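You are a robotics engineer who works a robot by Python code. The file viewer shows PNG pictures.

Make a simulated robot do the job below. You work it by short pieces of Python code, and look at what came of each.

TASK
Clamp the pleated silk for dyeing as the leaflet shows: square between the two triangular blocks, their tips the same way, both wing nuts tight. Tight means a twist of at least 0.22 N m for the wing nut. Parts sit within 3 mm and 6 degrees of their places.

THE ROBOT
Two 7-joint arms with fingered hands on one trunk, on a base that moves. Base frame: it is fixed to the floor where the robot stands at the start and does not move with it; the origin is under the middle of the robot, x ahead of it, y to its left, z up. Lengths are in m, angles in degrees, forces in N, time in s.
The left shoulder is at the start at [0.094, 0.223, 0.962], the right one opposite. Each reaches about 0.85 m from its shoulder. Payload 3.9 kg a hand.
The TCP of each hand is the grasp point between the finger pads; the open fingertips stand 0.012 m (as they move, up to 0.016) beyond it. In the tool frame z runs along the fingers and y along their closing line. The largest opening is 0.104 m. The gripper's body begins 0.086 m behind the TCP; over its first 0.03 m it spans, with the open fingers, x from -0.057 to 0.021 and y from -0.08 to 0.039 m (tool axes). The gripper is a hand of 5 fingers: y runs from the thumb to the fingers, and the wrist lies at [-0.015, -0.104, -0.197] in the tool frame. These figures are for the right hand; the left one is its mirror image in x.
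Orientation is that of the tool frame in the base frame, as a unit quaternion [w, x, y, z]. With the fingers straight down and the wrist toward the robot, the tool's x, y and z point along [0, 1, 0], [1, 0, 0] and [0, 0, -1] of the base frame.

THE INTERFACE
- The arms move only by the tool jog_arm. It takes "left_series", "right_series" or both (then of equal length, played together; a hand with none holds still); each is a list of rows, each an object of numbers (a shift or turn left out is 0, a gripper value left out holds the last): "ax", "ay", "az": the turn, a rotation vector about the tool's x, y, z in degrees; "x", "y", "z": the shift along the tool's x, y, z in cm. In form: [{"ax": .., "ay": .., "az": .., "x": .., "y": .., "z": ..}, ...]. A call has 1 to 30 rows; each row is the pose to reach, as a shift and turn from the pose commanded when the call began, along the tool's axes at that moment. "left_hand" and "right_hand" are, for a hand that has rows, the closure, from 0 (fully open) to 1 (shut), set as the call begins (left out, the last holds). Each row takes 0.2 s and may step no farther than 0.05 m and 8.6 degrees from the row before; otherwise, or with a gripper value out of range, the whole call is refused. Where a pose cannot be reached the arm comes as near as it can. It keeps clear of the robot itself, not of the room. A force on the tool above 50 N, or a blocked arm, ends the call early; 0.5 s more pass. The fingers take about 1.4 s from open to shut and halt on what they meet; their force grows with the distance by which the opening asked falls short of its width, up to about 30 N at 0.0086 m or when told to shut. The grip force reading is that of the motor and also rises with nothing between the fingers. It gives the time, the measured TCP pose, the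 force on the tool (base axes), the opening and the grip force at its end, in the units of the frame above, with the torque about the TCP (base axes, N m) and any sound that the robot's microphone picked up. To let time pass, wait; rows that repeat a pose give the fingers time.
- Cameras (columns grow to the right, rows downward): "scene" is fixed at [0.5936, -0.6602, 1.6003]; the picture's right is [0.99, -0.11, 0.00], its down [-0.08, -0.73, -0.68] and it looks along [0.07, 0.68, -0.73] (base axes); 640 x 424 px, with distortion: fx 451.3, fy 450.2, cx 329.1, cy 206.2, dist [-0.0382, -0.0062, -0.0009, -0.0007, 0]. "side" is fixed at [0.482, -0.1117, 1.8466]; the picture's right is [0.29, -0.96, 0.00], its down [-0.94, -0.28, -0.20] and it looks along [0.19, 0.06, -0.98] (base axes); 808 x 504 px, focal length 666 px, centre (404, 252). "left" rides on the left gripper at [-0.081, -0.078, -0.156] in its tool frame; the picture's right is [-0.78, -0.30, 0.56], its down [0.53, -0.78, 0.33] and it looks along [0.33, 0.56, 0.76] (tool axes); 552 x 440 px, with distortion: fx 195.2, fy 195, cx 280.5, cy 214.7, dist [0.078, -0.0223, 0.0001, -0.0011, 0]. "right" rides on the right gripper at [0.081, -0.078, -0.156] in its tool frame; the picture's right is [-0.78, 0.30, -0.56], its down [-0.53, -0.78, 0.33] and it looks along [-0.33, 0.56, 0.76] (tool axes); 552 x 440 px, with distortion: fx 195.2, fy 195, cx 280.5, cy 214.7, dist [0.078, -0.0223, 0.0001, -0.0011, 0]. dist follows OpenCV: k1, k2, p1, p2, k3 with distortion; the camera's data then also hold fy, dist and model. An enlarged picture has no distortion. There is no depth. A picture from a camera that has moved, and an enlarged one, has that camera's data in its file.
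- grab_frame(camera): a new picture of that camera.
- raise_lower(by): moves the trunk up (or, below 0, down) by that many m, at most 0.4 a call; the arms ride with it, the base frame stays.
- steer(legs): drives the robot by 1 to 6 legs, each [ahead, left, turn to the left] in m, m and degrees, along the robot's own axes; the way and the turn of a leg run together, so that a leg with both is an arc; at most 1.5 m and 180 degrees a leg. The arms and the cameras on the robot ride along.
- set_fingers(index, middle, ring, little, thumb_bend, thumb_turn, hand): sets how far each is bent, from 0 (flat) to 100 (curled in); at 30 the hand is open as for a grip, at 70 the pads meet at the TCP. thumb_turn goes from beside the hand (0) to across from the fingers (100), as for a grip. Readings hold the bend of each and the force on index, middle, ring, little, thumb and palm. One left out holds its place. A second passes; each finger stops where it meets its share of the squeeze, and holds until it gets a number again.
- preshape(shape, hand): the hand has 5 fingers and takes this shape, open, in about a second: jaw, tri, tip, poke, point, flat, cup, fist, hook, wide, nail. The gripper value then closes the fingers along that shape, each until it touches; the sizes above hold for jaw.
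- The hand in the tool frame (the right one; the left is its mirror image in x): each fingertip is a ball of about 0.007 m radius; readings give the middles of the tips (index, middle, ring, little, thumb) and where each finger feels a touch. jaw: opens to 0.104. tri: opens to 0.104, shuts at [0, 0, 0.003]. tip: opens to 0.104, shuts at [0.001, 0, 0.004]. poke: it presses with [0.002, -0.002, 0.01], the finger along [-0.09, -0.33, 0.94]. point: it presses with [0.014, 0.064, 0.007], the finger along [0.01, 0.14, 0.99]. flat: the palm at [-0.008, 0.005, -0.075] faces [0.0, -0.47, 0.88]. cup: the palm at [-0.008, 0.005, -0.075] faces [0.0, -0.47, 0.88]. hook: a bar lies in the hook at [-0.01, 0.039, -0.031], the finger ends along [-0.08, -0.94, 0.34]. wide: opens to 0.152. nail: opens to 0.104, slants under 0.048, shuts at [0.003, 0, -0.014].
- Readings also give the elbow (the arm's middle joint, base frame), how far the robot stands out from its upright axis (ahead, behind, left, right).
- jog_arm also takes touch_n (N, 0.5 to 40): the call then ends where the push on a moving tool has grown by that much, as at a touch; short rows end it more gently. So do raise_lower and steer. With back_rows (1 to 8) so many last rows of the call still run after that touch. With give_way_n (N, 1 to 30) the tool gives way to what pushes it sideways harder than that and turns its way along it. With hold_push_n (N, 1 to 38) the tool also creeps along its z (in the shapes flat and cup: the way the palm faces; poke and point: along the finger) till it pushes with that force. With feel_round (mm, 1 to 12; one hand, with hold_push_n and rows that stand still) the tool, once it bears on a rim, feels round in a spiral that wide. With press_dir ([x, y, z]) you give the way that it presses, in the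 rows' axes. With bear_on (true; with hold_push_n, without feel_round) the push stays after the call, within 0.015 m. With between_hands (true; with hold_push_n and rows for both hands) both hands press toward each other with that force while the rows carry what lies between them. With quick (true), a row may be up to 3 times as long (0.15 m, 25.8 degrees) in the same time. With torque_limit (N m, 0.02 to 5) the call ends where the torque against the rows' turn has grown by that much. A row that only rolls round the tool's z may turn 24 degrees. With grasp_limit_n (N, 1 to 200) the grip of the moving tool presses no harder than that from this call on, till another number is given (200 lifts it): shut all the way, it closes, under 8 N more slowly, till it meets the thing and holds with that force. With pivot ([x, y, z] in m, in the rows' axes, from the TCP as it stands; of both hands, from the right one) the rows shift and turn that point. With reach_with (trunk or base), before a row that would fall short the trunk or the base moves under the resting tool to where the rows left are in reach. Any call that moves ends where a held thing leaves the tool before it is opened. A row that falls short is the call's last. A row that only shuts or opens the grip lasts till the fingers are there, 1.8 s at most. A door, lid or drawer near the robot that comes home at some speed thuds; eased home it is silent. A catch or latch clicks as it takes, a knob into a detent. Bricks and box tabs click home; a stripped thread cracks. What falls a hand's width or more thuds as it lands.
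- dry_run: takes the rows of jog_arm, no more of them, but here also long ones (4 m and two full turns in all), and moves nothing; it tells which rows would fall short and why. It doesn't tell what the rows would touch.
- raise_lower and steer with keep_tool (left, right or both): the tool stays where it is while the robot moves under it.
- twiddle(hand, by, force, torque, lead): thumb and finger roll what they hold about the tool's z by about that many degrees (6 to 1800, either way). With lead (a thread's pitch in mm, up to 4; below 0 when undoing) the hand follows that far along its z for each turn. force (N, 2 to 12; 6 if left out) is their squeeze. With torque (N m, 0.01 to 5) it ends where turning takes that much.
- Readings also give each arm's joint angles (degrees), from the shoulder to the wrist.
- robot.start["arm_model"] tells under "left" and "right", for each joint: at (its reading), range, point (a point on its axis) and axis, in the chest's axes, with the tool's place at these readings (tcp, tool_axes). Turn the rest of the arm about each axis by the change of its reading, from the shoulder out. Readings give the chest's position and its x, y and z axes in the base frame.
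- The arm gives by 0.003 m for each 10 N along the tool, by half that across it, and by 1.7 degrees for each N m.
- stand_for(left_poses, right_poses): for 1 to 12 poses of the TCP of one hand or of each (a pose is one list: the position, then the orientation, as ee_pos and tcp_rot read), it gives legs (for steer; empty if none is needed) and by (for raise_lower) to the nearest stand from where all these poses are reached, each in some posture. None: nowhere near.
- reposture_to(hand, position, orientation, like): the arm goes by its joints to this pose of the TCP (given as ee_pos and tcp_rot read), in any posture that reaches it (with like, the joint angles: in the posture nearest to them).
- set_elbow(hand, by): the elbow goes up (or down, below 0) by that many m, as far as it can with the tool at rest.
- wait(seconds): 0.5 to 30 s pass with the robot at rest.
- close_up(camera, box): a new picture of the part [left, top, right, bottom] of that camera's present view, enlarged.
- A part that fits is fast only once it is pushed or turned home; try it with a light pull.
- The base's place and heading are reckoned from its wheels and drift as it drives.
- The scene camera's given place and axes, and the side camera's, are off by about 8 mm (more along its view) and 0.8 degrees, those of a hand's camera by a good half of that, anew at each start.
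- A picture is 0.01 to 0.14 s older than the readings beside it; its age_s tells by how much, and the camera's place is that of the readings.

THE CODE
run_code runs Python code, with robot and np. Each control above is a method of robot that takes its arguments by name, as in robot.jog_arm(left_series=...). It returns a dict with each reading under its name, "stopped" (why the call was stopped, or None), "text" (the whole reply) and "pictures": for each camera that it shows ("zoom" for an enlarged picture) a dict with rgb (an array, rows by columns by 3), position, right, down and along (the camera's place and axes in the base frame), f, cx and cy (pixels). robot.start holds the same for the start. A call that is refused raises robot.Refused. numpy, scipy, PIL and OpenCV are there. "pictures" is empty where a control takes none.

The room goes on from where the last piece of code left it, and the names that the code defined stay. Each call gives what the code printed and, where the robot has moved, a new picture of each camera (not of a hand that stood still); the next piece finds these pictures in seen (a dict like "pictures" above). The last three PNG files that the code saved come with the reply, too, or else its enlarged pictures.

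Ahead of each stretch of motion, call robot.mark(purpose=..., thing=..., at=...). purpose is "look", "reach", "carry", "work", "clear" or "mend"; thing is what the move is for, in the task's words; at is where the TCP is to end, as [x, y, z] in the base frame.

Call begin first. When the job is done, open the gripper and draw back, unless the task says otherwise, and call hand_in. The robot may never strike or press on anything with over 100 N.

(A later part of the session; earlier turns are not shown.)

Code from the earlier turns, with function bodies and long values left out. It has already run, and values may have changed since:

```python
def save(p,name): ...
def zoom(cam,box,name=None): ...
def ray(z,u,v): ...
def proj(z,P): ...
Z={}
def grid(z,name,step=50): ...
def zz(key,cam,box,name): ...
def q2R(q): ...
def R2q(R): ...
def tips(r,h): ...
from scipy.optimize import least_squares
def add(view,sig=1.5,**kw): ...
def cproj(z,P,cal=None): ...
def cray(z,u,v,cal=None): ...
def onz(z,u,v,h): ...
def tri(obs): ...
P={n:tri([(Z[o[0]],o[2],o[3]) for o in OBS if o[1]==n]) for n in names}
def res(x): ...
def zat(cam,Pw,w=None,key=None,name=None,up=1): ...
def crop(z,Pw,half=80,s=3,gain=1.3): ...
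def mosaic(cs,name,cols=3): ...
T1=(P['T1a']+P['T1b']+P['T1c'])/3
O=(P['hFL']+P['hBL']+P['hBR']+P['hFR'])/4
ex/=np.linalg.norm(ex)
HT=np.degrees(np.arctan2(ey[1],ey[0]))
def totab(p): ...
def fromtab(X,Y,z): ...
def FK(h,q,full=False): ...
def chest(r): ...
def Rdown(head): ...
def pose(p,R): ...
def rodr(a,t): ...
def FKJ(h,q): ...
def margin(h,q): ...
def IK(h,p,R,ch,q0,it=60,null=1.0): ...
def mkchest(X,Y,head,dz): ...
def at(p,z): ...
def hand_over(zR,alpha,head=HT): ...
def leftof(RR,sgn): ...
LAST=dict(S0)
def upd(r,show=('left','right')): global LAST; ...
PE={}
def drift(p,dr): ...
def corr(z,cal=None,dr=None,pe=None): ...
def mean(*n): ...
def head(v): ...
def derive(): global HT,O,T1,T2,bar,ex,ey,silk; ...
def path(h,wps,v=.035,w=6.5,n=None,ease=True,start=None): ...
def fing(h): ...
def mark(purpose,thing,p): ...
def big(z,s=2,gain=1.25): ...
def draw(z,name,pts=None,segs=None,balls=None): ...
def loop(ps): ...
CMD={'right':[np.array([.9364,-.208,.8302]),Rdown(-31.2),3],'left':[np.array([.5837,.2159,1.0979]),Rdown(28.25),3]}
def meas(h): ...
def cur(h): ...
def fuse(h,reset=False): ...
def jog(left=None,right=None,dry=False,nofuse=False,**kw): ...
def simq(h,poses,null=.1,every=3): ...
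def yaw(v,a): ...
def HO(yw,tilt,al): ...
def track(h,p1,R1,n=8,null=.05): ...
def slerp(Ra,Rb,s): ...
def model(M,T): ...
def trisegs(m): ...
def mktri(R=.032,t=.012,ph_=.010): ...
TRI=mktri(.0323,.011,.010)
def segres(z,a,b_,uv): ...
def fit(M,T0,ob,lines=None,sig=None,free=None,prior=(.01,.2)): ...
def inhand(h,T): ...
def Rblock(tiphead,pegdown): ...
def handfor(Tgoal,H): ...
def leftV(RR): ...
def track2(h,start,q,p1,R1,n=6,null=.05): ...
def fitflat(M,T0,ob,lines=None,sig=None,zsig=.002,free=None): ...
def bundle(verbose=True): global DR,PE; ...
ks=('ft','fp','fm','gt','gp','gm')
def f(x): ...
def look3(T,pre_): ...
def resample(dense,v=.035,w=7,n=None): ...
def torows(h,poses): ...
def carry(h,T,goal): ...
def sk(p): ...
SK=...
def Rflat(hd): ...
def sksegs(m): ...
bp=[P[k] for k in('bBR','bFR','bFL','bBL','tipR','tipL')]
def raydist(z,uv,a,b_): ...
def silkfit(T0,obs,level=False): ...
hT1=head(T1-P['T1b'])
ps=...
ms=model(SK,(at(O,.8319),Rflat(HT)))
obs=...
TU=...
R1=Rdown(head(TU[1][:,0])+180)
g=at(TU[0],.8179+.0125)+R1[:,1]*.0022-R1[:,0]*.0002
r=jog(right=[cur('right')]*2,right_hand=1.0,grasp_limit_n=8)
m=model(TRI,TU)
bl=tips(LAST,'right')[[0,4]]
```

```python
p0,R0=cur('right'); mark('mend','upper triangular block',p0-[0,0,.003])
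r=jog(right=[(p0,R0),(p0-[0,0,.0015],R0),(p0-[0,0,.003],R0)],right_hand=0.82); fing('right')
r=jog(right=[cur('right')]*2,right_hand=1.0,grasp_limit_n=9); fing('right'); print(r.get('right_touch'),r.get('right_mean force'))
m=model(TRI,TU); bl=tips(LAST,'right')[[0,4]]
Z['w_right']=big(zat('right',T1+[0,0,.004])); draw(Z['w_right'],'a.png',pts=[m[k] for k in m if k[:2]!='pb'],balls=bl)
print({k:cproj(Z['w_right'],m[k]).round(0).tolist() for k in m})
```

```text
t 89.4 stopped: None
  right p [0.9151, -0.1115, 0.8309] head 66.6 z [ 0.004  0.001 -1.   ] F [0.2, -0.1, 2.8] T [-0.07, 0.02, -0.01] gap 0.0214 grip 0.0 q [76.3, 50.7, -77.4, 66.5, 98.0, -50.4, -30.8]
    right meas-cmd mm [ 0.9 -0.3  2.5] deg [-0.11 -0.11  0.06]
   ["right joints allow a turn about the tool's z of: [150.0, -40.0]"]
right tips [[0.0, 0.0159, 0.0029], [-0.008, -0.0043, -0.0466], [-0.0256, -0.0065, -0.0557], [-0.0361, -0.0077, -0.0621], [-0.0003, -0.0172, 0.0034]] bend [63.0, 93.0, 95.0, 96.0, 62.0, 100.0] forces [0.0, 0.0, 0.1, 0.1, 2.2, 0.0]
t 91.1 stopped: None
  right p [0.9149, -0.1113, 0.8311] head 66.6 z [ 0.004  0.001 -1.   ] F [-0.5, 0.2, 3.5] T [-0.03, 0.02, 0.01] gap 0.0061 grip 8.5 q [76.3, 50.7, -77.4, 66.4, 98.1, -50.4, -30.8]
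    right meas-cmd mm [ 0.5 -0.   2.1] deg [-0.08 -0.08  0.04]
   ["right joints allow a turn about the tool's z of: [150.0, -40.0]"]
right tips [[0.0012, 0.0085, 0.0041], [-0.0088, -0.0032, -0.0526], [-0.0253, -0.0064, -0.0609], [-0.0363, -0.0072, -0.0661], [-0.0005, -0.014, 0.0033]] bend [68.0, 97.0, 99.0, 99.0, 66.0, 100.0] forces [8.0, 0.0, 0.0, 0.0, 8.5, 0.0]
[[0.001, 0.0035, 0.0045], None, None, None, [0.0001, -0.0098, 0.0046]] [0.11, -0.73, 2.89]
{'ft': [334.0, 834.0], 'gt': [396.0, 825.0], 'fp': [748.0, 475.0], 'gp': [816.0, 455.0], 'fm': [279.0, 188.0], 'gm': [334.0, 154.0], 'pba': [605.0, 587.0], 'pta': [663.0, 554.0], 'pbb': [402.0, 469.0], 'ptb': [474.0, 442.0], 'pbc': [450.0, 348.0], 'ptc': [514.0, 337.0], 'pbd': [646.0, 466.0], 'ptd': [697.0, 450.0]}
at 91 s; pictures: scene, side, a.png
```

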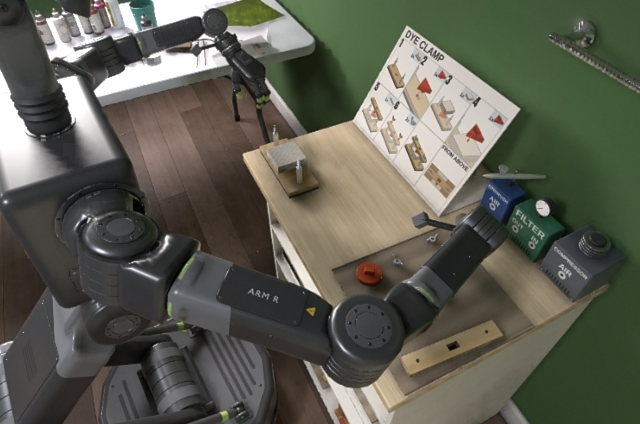

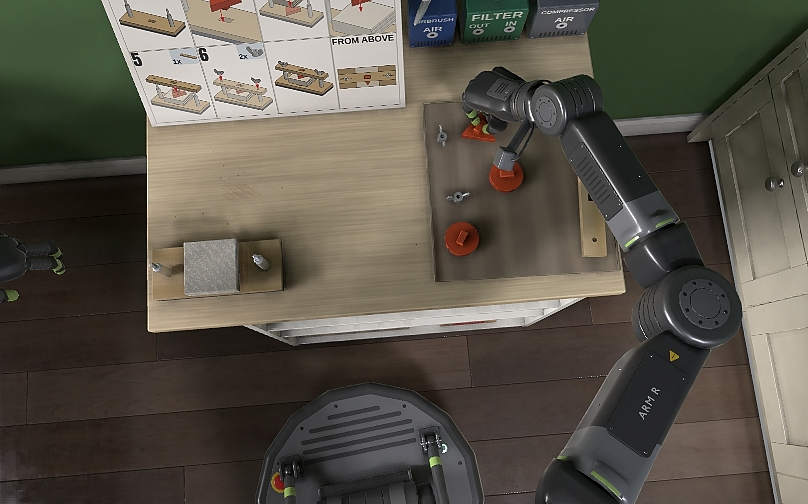

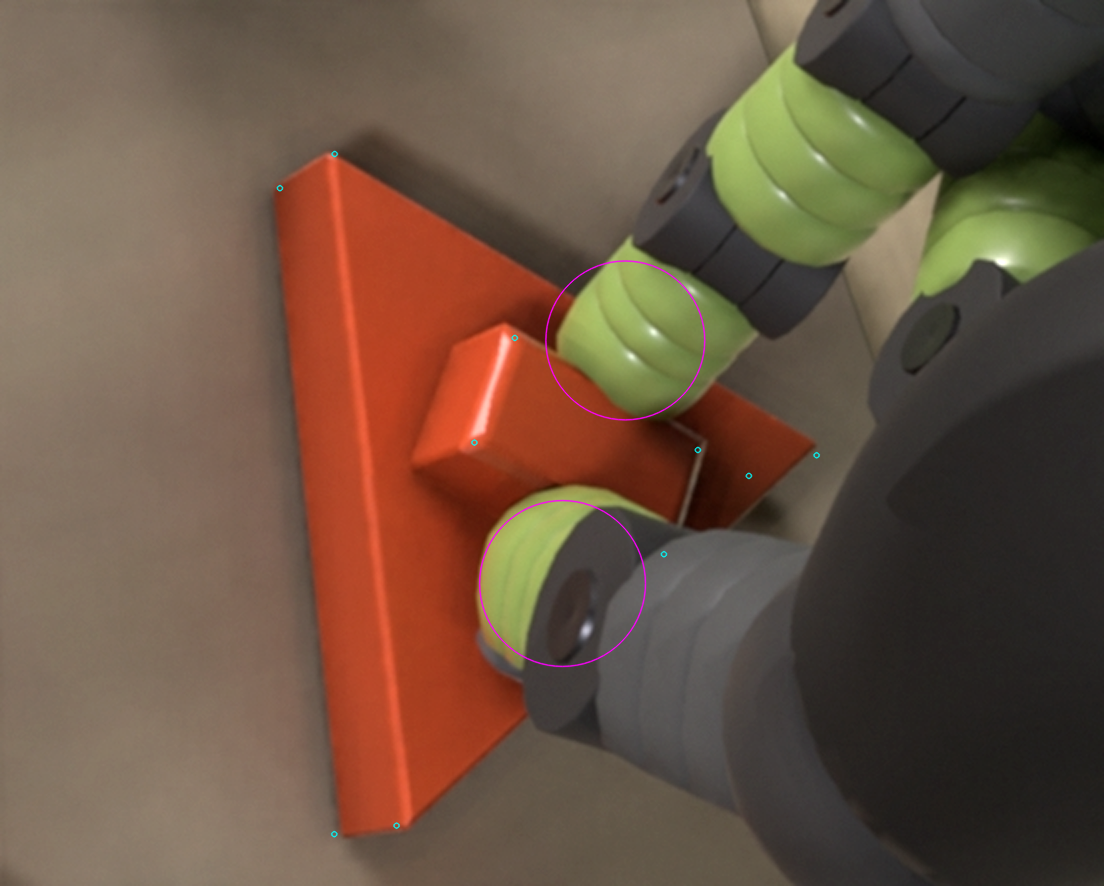

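```python
HU=(np.array([0,-.003,.0242]),np.stack([[0,-1.,0],[-1.,0,0],[0,0,-1.]],1))
Om=(O+(P['tipL']+P['tipR'])/2)/2
goal=(at(Om,.8562+.006),Rblock(HT+180,False)); pg_,Rg_=handfor(goal,HU); p0,R0=cur('right'); print(head(Rg_[:,1]))
ps=path('right',[(p0+[0,0,.035],R0),(fromtab(.36,.15,.925),slerp(R0,Rg_,.25)),(fromtab(.08,0.015,.95),slerp(R0,Rg_,.95)),(at(pg_,.92),Rg_),(pg_,Rg_)],v=.04); print(len(ps),[totab(a).round(3).tolist() for a,_ in ps[-7:]])
mark('carry','upper triangular block',pg_-[0,0,.006])
r=jog(right=ps); fing('right'); print(r.get('right_touch'))
def lookR(T,pre_,w=110):
    m=model(TRI,T); pts=[m[k] for k in ks]+bp
    Z[pre_+'right']=big(zat('right',T[0]+[0,0,.01],w=w)); draw(Z[pre_+'right'],'a.png',pts=pts)
    Z[pre_+'rightb']=big(zat('right',O+[0,0,.03]-.02*ex,w=260)); draw(Z[pre_+'rightb'],'c.png',pts=pts)
    Z[pre_+'left']=big(zat('left',O+[0,0,.045],w=140)); Z[pre_+'left']['grp']='L12'; draw(Z[pre_+'left'],'b.png',pts=pts)
    for v in('right','left'): print(v,{k:cproj(Z[pre_+v],m[k]).round(0).tolist() for k in ks})
    print({k:cproj(Z[pre_+'rightb'],P[k]).round(0).tolist() for k in('bBL','bFL','bFR','tipL','tipR')},cproj(Z[pre_+'left'],P['tipL']))
pR,R_=meas('right'); TU=(pR+R_@HU[0],R_@HU[1]); lookR(TU,'x_')
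```

```text
21.658452520904536
17 [[0.143, 0.036, 0.949], [0.107, 0.023, 0.95], [0.07, 0.013, 0.949], [0.033, 0.007, 0.942], [0.001, 0.003, 0.923], [0.0, 0.003, 0.898], [0.0, 0.003, 0.886]]
t 95.0 stopped: None
  right p [0.572, 0.2208, 0.8862] head 21.8 z [-0.003  0.002 -1.   ] F [-0.7, -0.3, 0.1] T [-0.02, 0.01, 0.02] gap 0.0073 grip 9.5 q [87.9, -3.2, -91.5, 89.2, 47.0, -94.0, 98.1]
    right meas-cmd mm [ 2.4  1.9 -0.2] deg [ 0.13  0.19 -0.1 ]
   ["right joints allow a turn about the tool's z of: [60.0, -160.0]"]
right tips [[0.0012, 0.0085, 0.0041], [-0.0087, -0.002, -0.0594], [-0.0253, -0.0048, -0.0651], [-0.0367, -0.0054, -0.0701], [0.0008, -0.013, 0.0033]] bend [69.0, 100.0, 100.0, 100.0, 66.0, 100.0] forces [8.3, 0.1, 0.0, 0.1, 8.2, 0.0]
[[0.0019, 0.0051, 0.0045], None, None, None, [0.0009, -0.0084, 0.0037]]
right {'ft': [394.0, 752.0], 'fp': [739.0, 452.0], 'fm': [347.0, 212.0], 'gt': [446.0, 745.0], 'gp': [796.0, 435.0], 'gm': [393.0, 183.0]}
left {'ft': [733.0, 263.0], 'fp': [480.0, 314.0], 'fm': [438.0, 546.0], 'gt': [705.0, 188.0], 'gp': [448.0, 250.0], 'gm': [403.0, 486.0]}
{'bBL': [312.0, 208.0], 'bFL': [118.0, 464.0], 'bFR': [780.0, 775.0], 'tipL': [396.0, 275.0], 'tipR': [928.0, 598.0]} [397.7197 532.3315]
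at 95 s; pictures: scene, right, side, a.png, c.png, b.png
```

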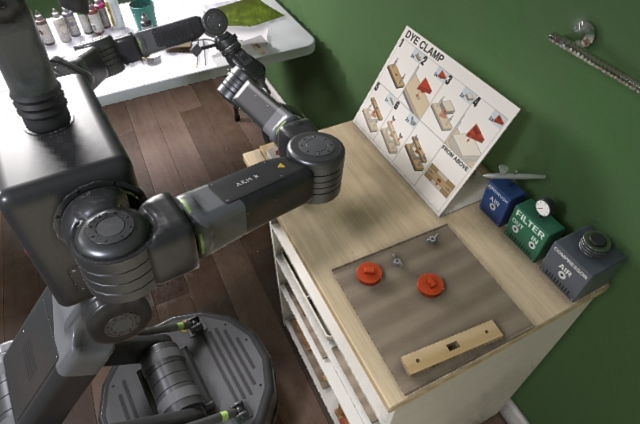

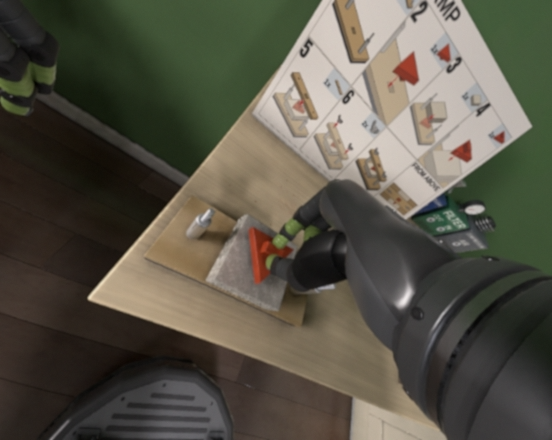

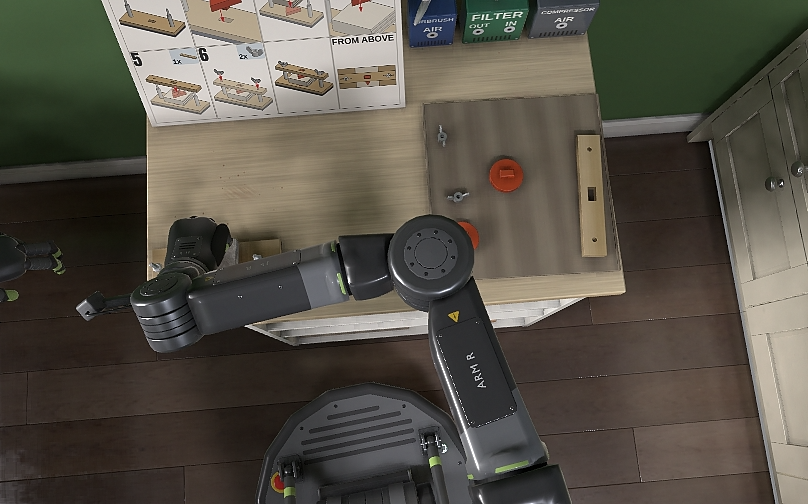

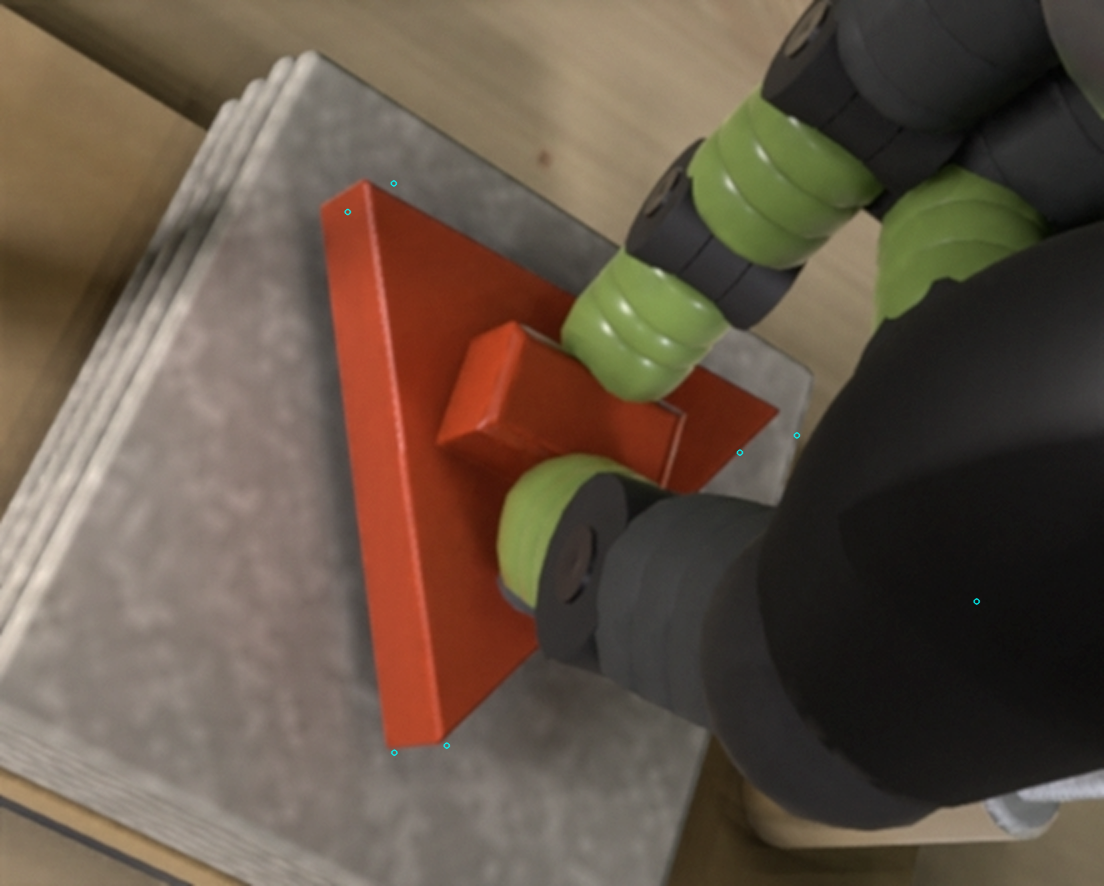

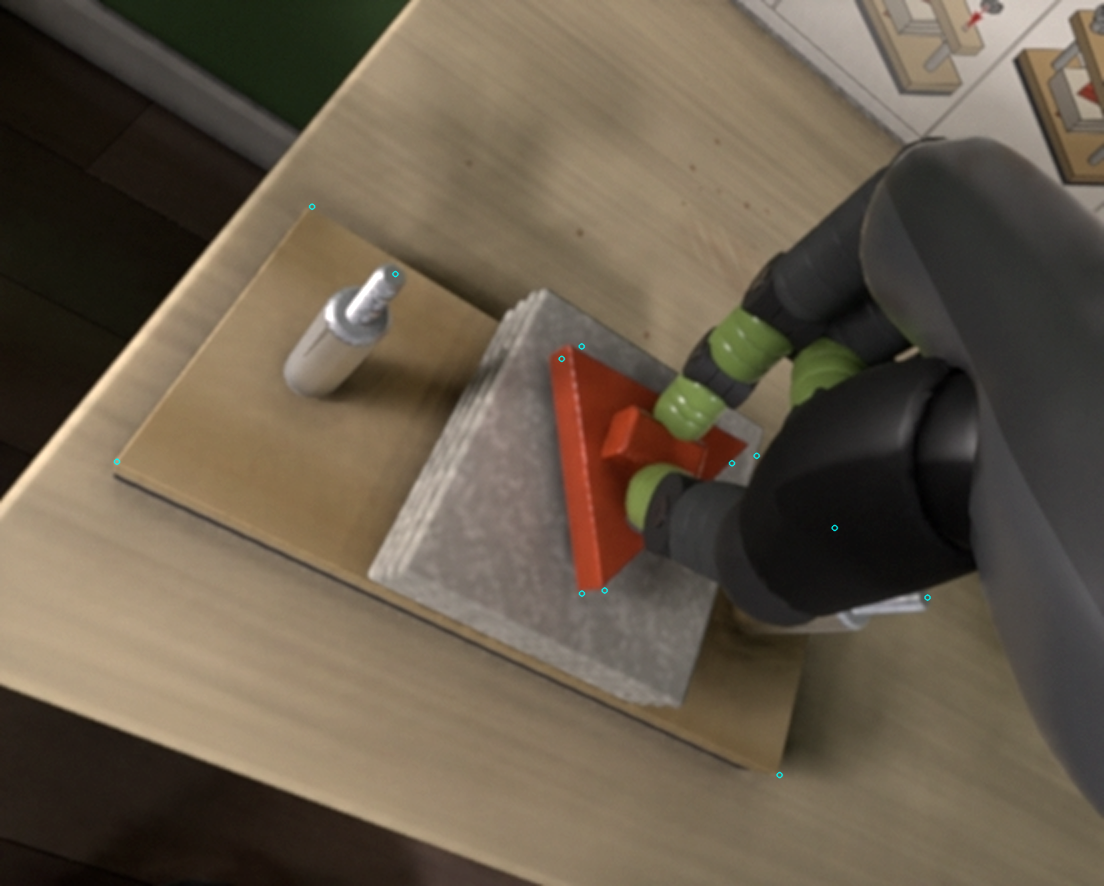

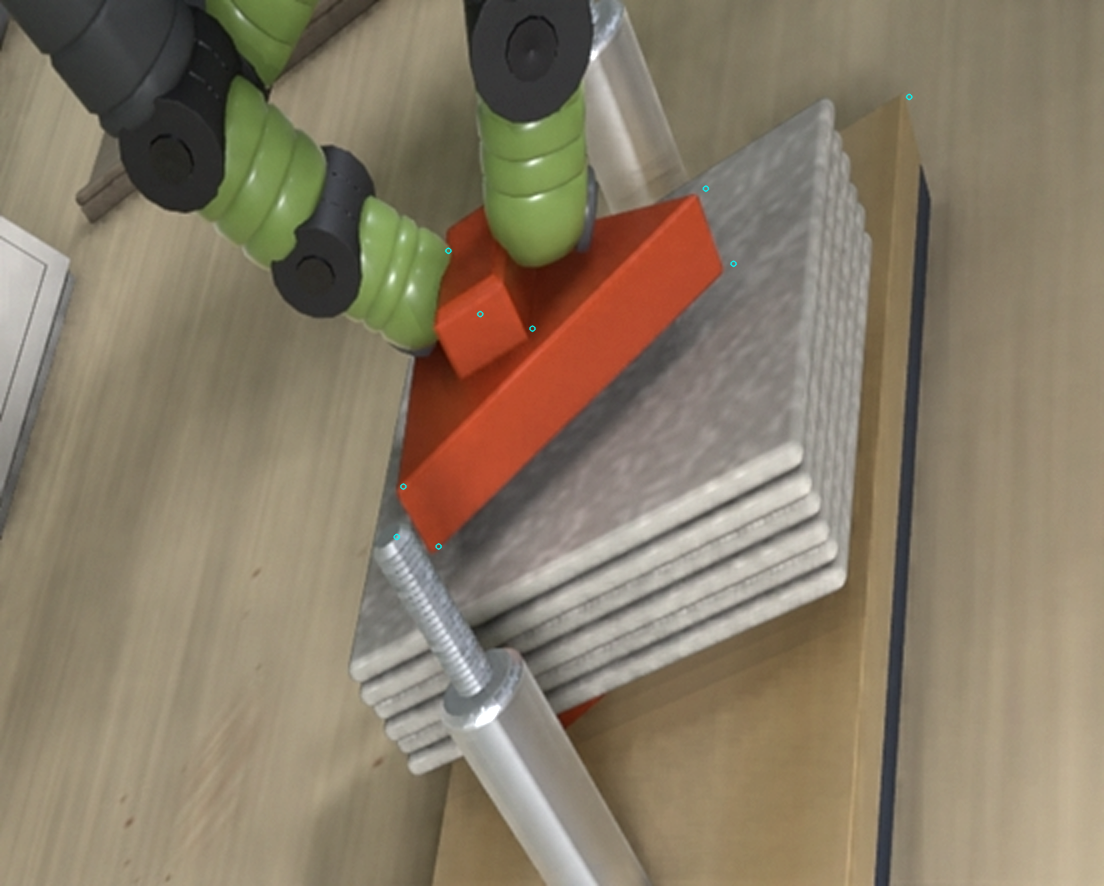

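```python
NG=[20]
def register(views,obs,sig=2,lines=None,pri=(.0009,.15)):
    """per-view pose correction from known board points; obs: [(view,point or xyz,uv)]"""
    NG[0]+=1; g='G%d'%NG[0]
    for v in views: Z[v]['grp']=g
    def f(x):
        PE[g]=x; r=[]
        for v,k,uv in obs: r+=list((cproj(Z[v],P[k] if isinstance(k,str) else k)-uv)/sig)
        for v,a,b_,uv in (lines or []): r.append(segres(Z[v],P[a],P[b_],uv)/sig)
        return np.array(r+list(x[:3]/pri[0])+list(x[3:]/np.radians(pri[1])))
    s=least_squares(f,np.zeros(6),x_scale=.001); PE[g]=s.x; print('reg',(s.x[:3]*1000).round(2),np.degrees(s.x[3:]).round(2),'res',s.fun[:-6].round(1))
register(['x_right','x_rightb'],[('x_rightb','bBL',(309,209)),('x_rightb','bFL',(115,465)),('x_rightb','bFR',(779,773)),('x_rightb','tipL',(391,274))])
register(['x_left'],[('x_left','tipL',(391,535)),('x_left','bFR',(903,97))])
TU=fit(TRI,TU,{'x_right':dict(ft=(387,748),gt=(443,741),gp=(780,410),fm=(322,208),gm=(367,180)),'x_left':dict(ft=(722,270),gt=(697,195),fm=(433,552),gm=(398,490))},sig={'x_right':3,'x_left':3})
print(totab(TU[0]),'yaw',head(TU[1][:,0])+180-HT,TU[1][:,2], 'Om',totab(Om))
```

```text
reg [ 0.62  0.12 -0.04] [-0.03  0.04  0.1 ] res [ 0.2 -0.6 -0.2 -0.3 -0.3  0.5  0.6  0.4]
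reg [ 0.23  0.13 -0.07] [0.01 0.05 0.04] res [-0.   0.1  0.2 -0. ]
fit d mm [-0.11  1.5   0.07] deg [-0.67  0.87  2.99] sd [0.2  0.18 0.32] [0.66 0.53 0.36] offs [] rms 0.38 max 0.9
[-0.0023  0.0033  0.8621] yaw 3.089418101577259 [-0.006  -0.0189  0.9998] Om [0.     0.     0.8563]
at 95 s; pictures: none, as the robot has not moved
```

```python
goal=(at(Om,.8562+.0022),slerp(TU[1],Rblock(HT+180,False),.95)); pg_,Rg_=carry('right',TU,goal)
r=jog(right=path('right',[(pg_,Rg_)],n=3),grasp_limit_n=5); fing('right'); TU=goal; lookR(TU,'y_')
```

```text
t 96.1 stopped: None
  right p [0.569, 0.219, 0.8819] head 18.6 z [-0.006 -0.018 -1.   ] F [0.4, 0.3, -0.6] T [0.01, -0.05, -0.03] gap 0.0067 grip 5.5 q [87.4, -4.8, -91.5, 87.6, 47.7, -96.7, 100.0]
    right meas-cmd mm [ 0.9  2.7 -0.8] deg [-0.08 -0.09  0.1 ]
   ["right joints allow a turn about the tool's z of: [50.0, -160.0]"]
right tips [[0.0015, 0.0094, 0.004], [-0.007, -0.0016, -0.0579], [-0.0257, -0.0042, -0.0645], [-0.0367, -0.0054, -0.0701], [0.0009, -0.0128, 0.0027]] bend [67.0, 100.0, 100.0, 100.0, 66.0, 100.0] forces [4.7, 0.0, 0.0, 0.0, 4.6, 0.1]
right {'ft': [404.0, 756.0], 'fp': [734.0, 437.0], 'fm': [337.0, 215.0], 'gt': [458.0, 751.0], 'gp': [792.0, 420.0], 'gm': [383.0, 188.0]}
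left {'ft': [760.0, 272.0], 'fp': [504.0, 320.0], 'fm': [465.0, 552.0], 'gt': [734.0, 197.0], 'gp': [473.0, 257.0], 'gm': [431.0, 493.0]}
{'bBL': [295.0, 208.0], 'bFL': [110.0, 479.0], 'bFR': [785.0, 756.0], 'tipL': [393.0, 281.0], 'tipR': [932.0, 583.0]} [397.8013 531.4047]
at 96 s; pictures: scene, right, side, a.png, c.png, b.png
```

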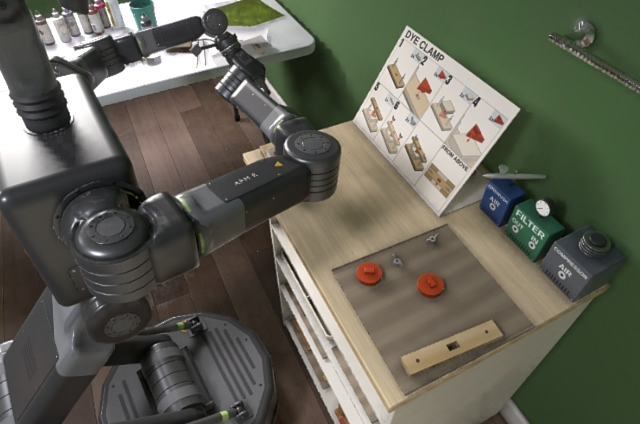

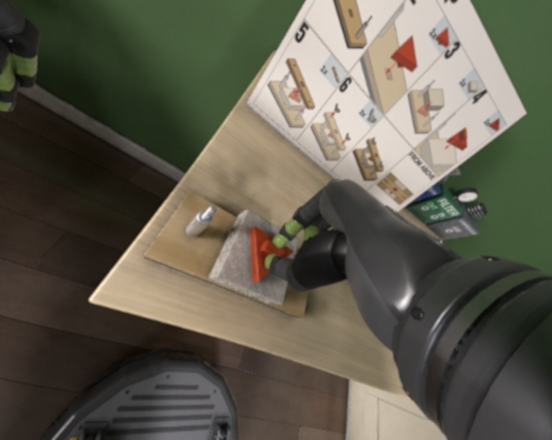

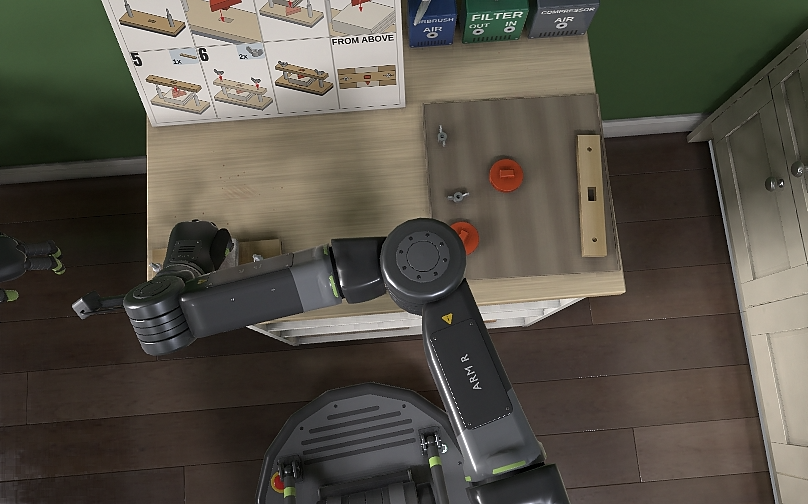

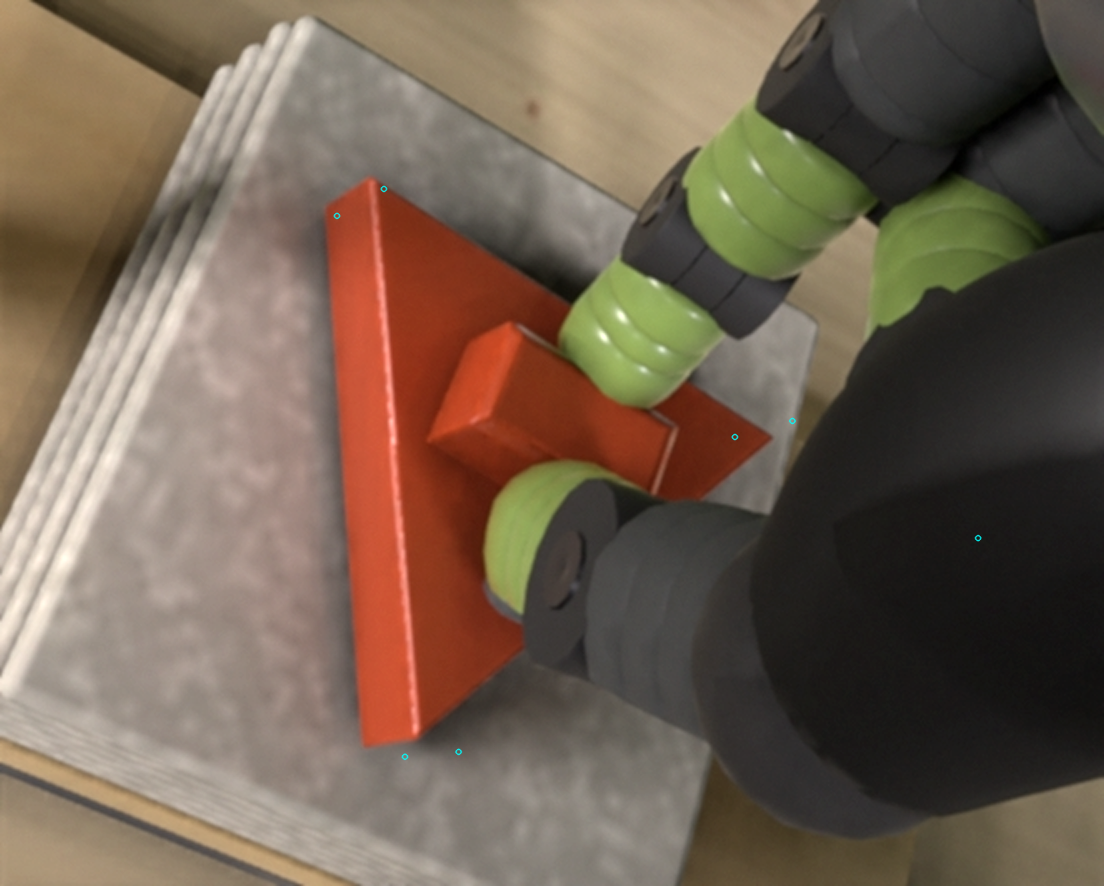

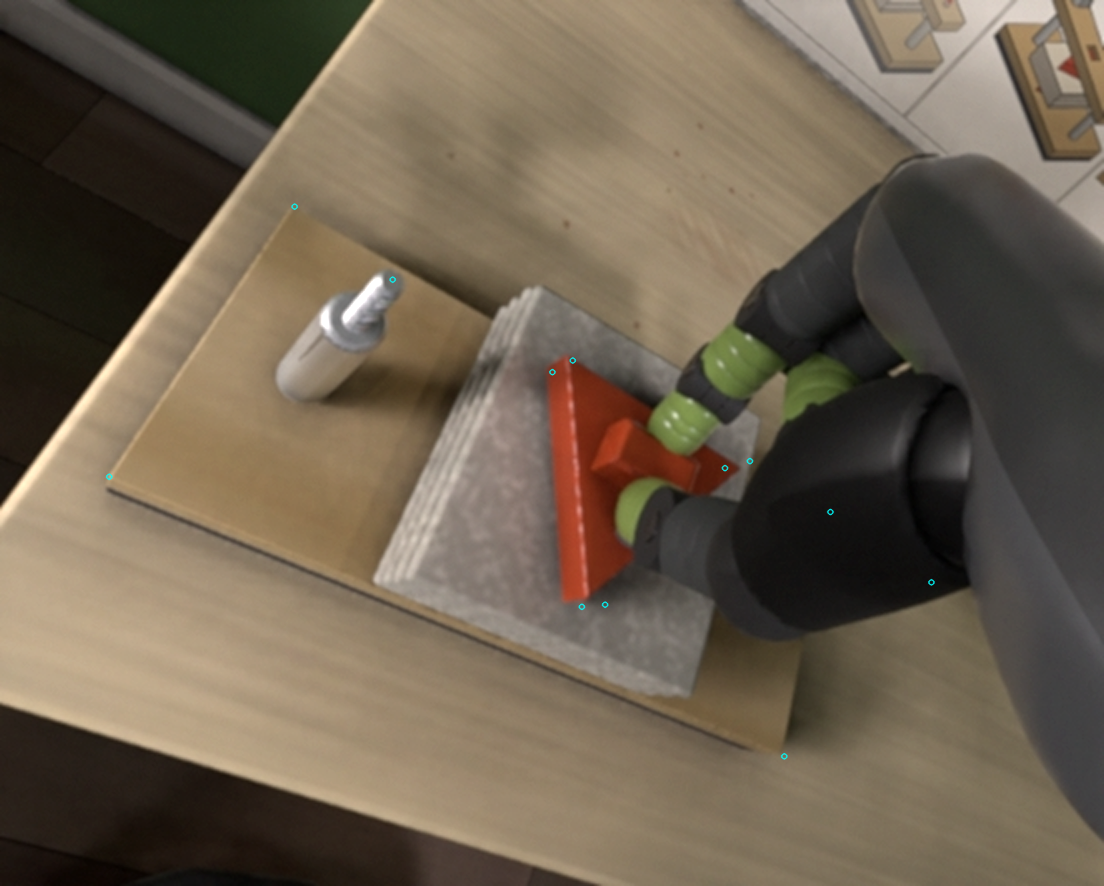

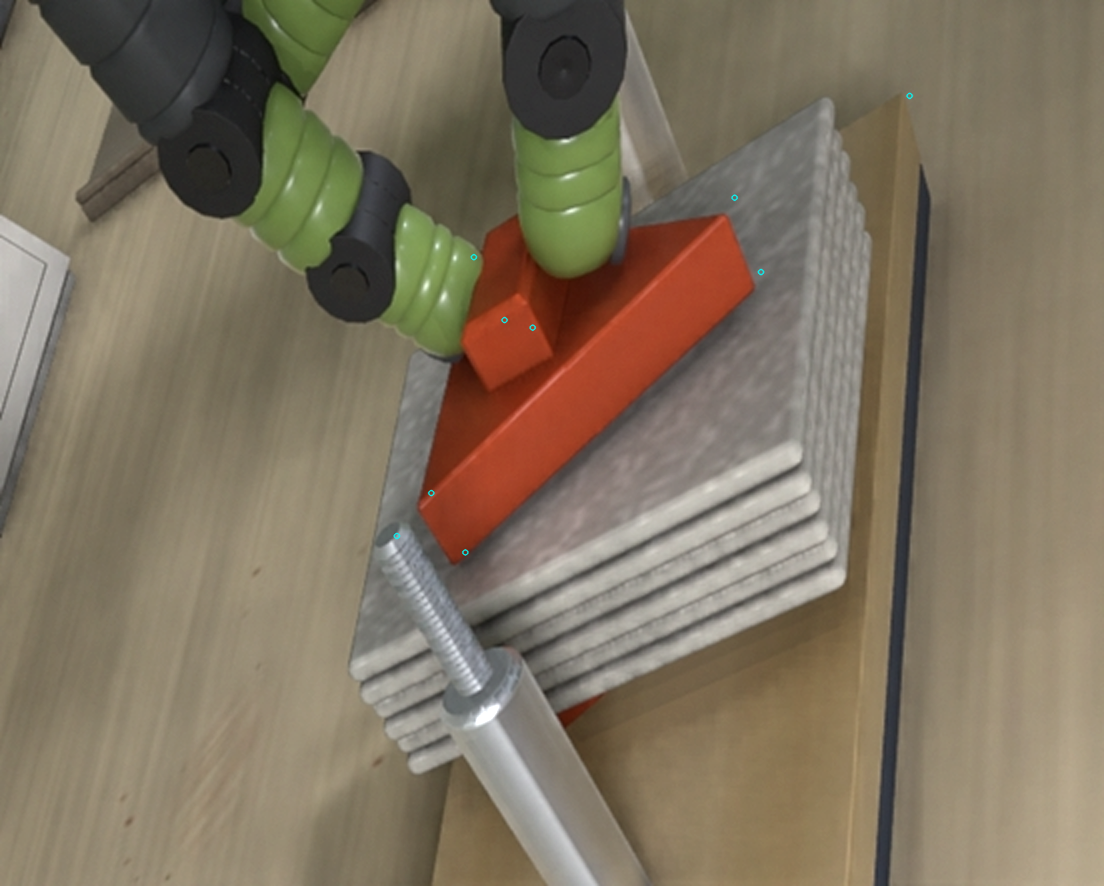

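```python
register(['y_right','y_rightb'],[('y_rightb','bBL',(294,207)),('y_rightb','bFL',(108,479)),('y_rightb','bFR',(783,755)),('y_rightb','tipL',(389,279))])
register(['y_left'],[('y_left','tipL',(391,535)),('y_left','bFR',(903,96))])
TU=fit(TRI,TU,{'y_right':dict(ft=(363,746),gt=(419,739),gp=(773,438),fm=(325,208),gm=(373,178)),'y_left':dict(ft=(754,288),gt=(724,214),fm=(455,565),gm=(419,505))},sig={'y_right':3,'y_left':3})
print(totab(TU[0]),'yaw',head(TU[1][:,0])+180-HT,TU[1][:,2])
```

```text
reg [0.53 0.2  0.  ] [-0.02  0.01  0.02] res [-0.5 -0.  -0.1 -0.3  0.1  0.2  0.7  0.3]
reg [ 0.23  0.03 -0.11] [0.01 0.05 0.05] res [-0.1 -0.   0.2  0. ]
fit d mm [-1.53  1.28 -0.47] deg [-0.09 -1.68 -4.03] sd [0.21 0.19 0.33] [0.67 0.52 0.36] offs [] rms 0.50 max 1.2
[-0.0017 -0.0009  0.8579] yaw -3.8742364269936544 [0.0277 0.0075 0.9996]
at 96 s; pictures: none, as the robot has not moved
```

```python
goal=(at(Om,.8562+.002),slerp(TU[1],Rblock(HT+180,False),.95)); pg_,Rg_=carry('right',TU,goal); p0,R0=cur('right')
ps=[((p0+pg_)/2,slerp(R0,Rg_,.55)),(pg_,Rg_)]+[(pg_-[0,0,d],Rg_) for d in(.001,.002,.003,.004)]
r=jog(right=ps,touch_n=1.5); fing('right'); print('down',pg_[2]-meas('right')[0][2]); TU=(at(Om,.8562),Rblock(HT+180,False)); lookR(TU,'y_')
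```

```text
t 98.0 stopped: stopped in row 6 (right hand): the force on the tool changed by as much as was asked; the commanded pose now lies on the row's line, as far along as the tool got
  right p [0.5696, 0.2172, 0.8811] head 22.2 z [ 0.017 -0.007 -1.   ] F [0.8, -1.8, 0.2] T [0.0, 0.02, 0.0] gap 0.0068 grip 4.5 q [87.5, -3.4, -92.4, 89.9, 45.9, -94.7, 98.4]
   ["right joints allow a turn about the tool's z of: [60.0, -160.0]", "stopped in row 6 (right hand): the force on the tool changed by as much as was asked; the commanded pose now lies on the row's line, as far along as the tool got"]
right tips [[0.0015, 0.0094, 0.004], [-0.0081, -0.0016, -0.0576], [-0.0257, -0.0042, -0.0645], [-0.0364, -0.0057, -0.0686], [0.0, -0.0137, 0.0024]] bend [67.0, 100.0, 100.0, 100.0, 66.0, 100.0] forces [4.7, 0.0, 0.1, 0.0, 5.0, 0.1]
down 0.001721539414636486
right {'ft': [390.0, 751.0], 'fp': [738.0, 456.0], 'fm': [348.0, 210.0], 'gt': [443.0, 743.0], 'gp': [795.0, 438.0], 'gm': [395.0, 181.0]}
left {'ft': [766.0, 287.0], 'fp': [511.0, 332.0], 'fm': [471.0, 564.0], 'gt': [740.0, 213.0], 'gp': [480.0, 270.0], 'gm': [438.0, 506.0]}
{'bBL': [309.0, 204.0], 'bFL': [107.0, 458.0], 'bFR': [778.0, 785.0], 'tipL': [400.0, 261.0], 'tipR': [932.0, 601.0]} [398.0762 532.0373]
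at 98 s; pictures: scene, right, side, a.png, c.png, b.png
```

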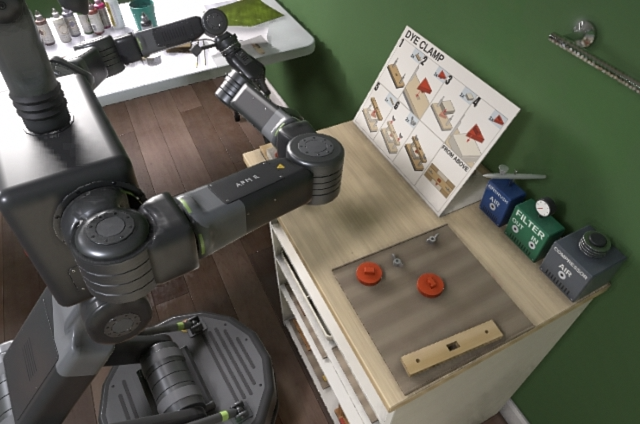

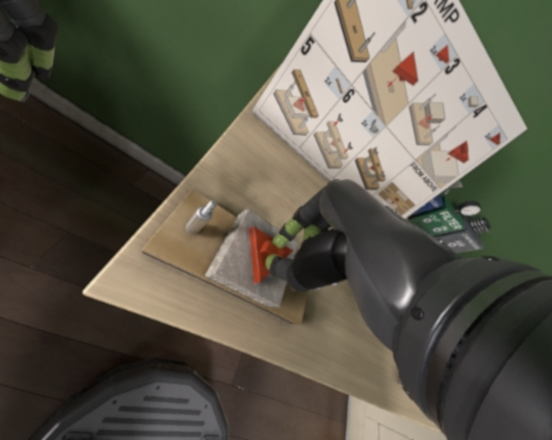

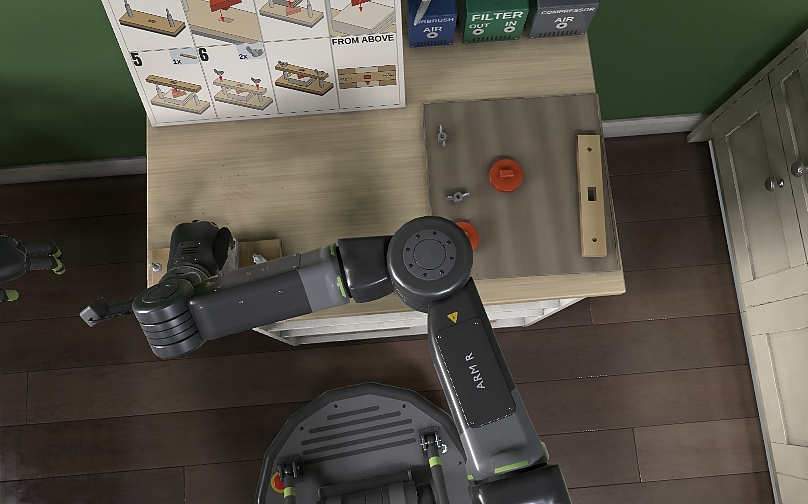

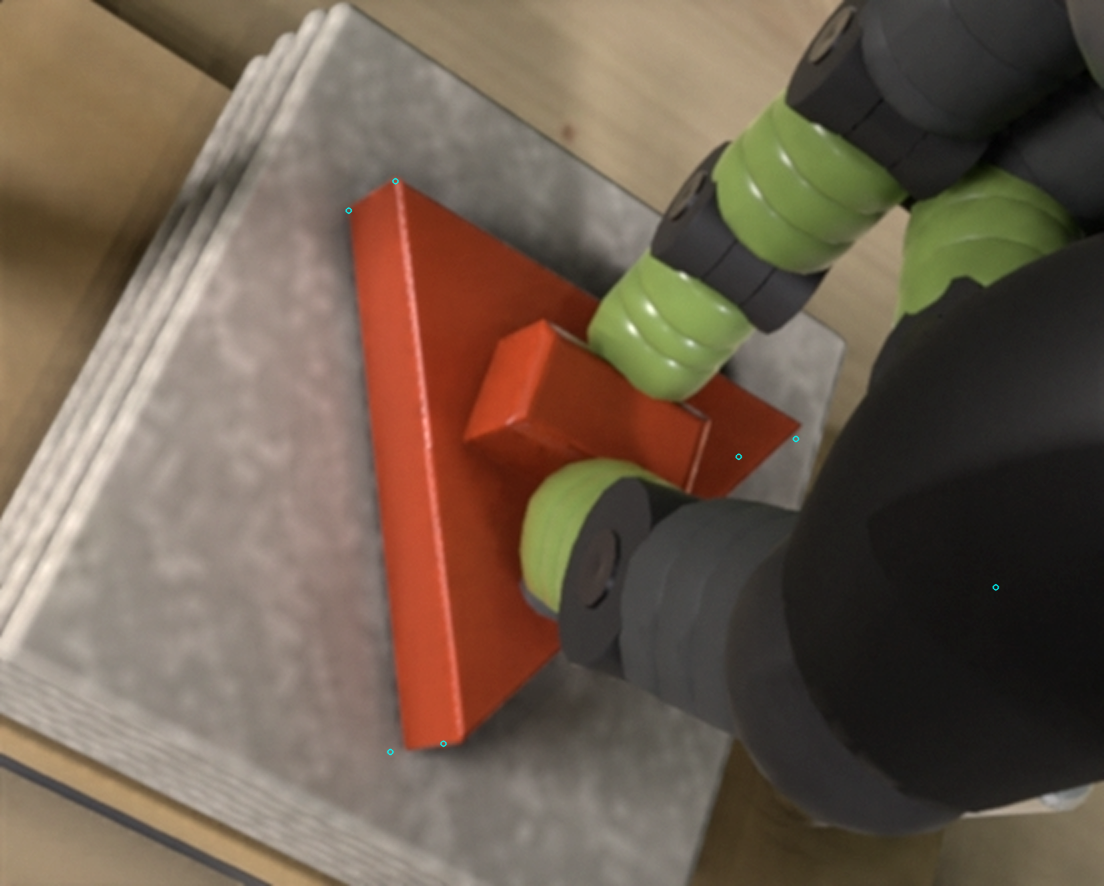

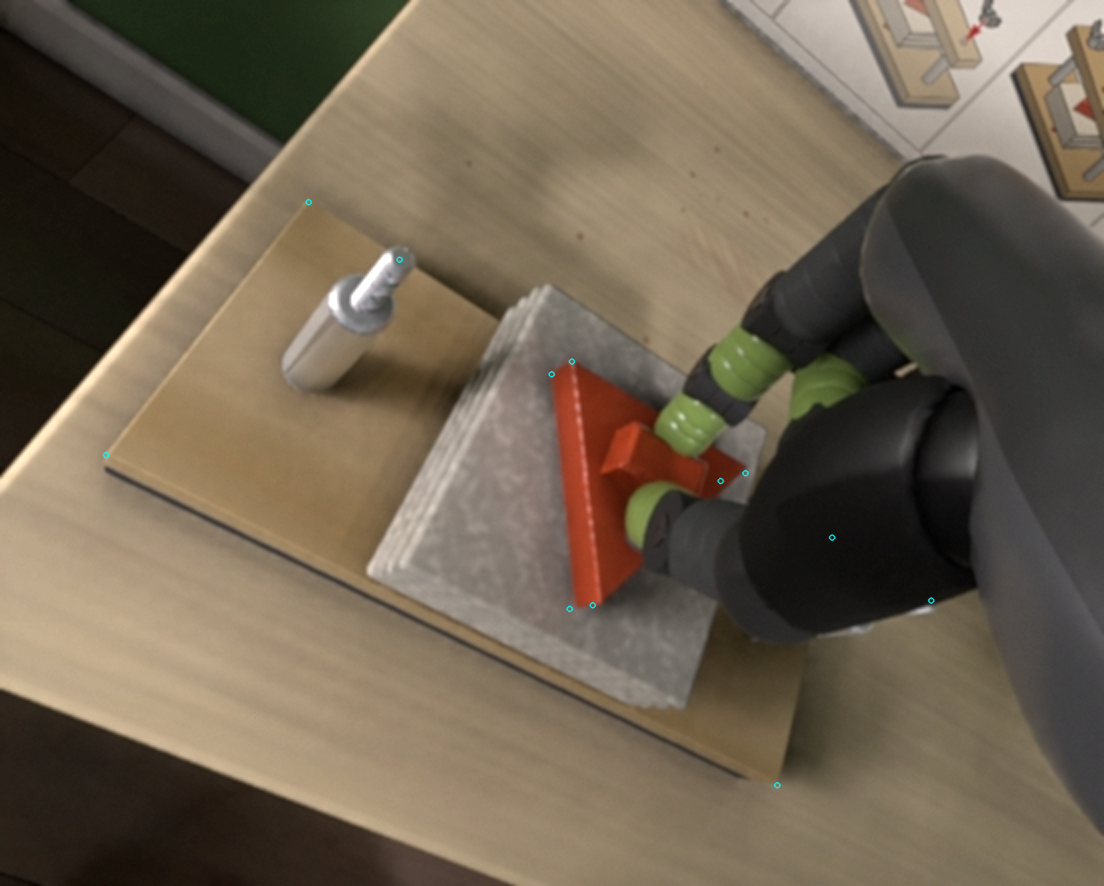

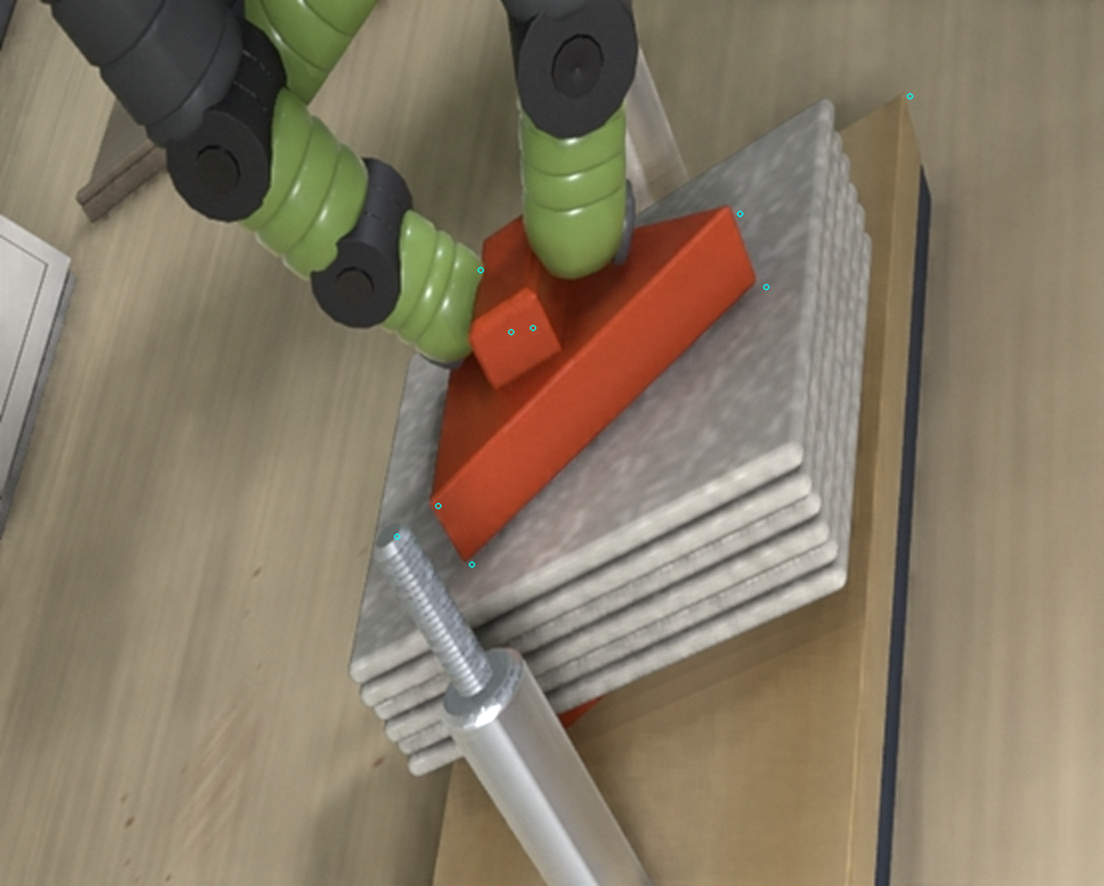

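```python
register(['y_right','y_rightb'],[('y_rightb','bBL',(309,204)),('y_rightb','bFL',(107,457)),('y_rightb','bFR',(778,783)),('y_rightb','tipL',(401,259))])
register(['y_left'],[('y_left','tipL',(391,536)),('y_left','bFR',(903,96))])
TU=fit(TRI,TU,{'y_right':dict(ft=(405,750),gt=(463,741),gp=(801,425),fm=(350,211),gm=(397,180)),'y_left':dict(ft=(756,283),gt=(729,206),fm=(467,561),gm=(431,502))},sig={'y_right':3,'y_left':3})
print(totab(TU[0]),'yaw',head(TU[1][:,0])+180-HT,TU[1][:,2])
p0,R0=cur('right'); mark('clear','upper triangular block',p0+[0,0,.04])
r=jog(right=[(p0,R0),(p0+[0,0,.0005],R0),(p0+[0,0,.001],R0)],right_hand=0.74); fing('right'); lookR((at(Om,.8562),Rblock(HT+180,False)),'y_')
```

```text
reg [-0.04  0.21 -0.22] [-0.02  0.02  0.04] res [ 0.1 -0.6  0.2 -0.1  0.   0.4 -0.3  0.4]
reg [ 0.25 -0.04 -0.13] [-0.    0.04  0.07] res [-0.1 -0.1  0.2  0.1]
fit d mm [ 0.55 -0.33  0.56] deg [-0.47 -0.07  1.8 ] sd [0.21 0.19 0.32] [0.66 0.53 0.36] offs [] rms 0.31 max 0.7
[0.0006 0.0004 0.8568] yaw 1.804401238288456 [ 0.0043 -0.0071  1.    ]
t 100.1 stopped: None
  right p [0.5692, 0.2172, 0.8811] head 22.2 z [ 0.017 -0.007 -1.   ] F [0.0, -0.7, 0.5] T [-0.01, 0.0, 0.03] gap 0.0274 grip 0.0 q [87.5, -3.3, -92.3, 90.1, 45.9, -94.9, 98.5]
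    right meas-cmd mm [-0.4  0.  -1. ] deg [0. 0. 0.]
   ["right joints allow a turn about the tool's z of: [60.0, -160.0]"]
right tips [[0.0001, 0.02, 0.0043], [-0.0086, -0.0035, -0.0473], [-0.0244, -0.0075, -0.0558], [-0.0358, -0.0083, -0.0619], [-0.0001, -0.0229, 0.0032]] bend [58.0, 93.0, 95.0, 96.0, 59.0, 100.0] forces [0.0, 0.1, 0.0, 0.0, 0.0, 0.1]
right {'ft': [391.0, 750.0], 'fp': [737.0, 457.0], 'fm': [349.0, 211.0], 'gt': [445.0, 741.0], 'gp': [795.0, 439.0], 'gm': [395.0, 181.0]}
left {'ft': [765.0, 287.0], 'fp': [510.0, 332.0], 'fm': [471.0, 564.0], 'gt': [739.0, 214.0], 'gp': [480.0, 270.0], 'gm': [438.0, 506.0]}
{'bBL': [310.0, 205.0], 'bFL': [109.0, 457.0], 'bFR': [777.0, 785.0], 'tipL': [402.0, 260.0], 'tipR': [931.0, 600.0]} [397.8764 532.4821]
at 100 s; pictures: scene, right, side, a.png, c.png, b.png
```

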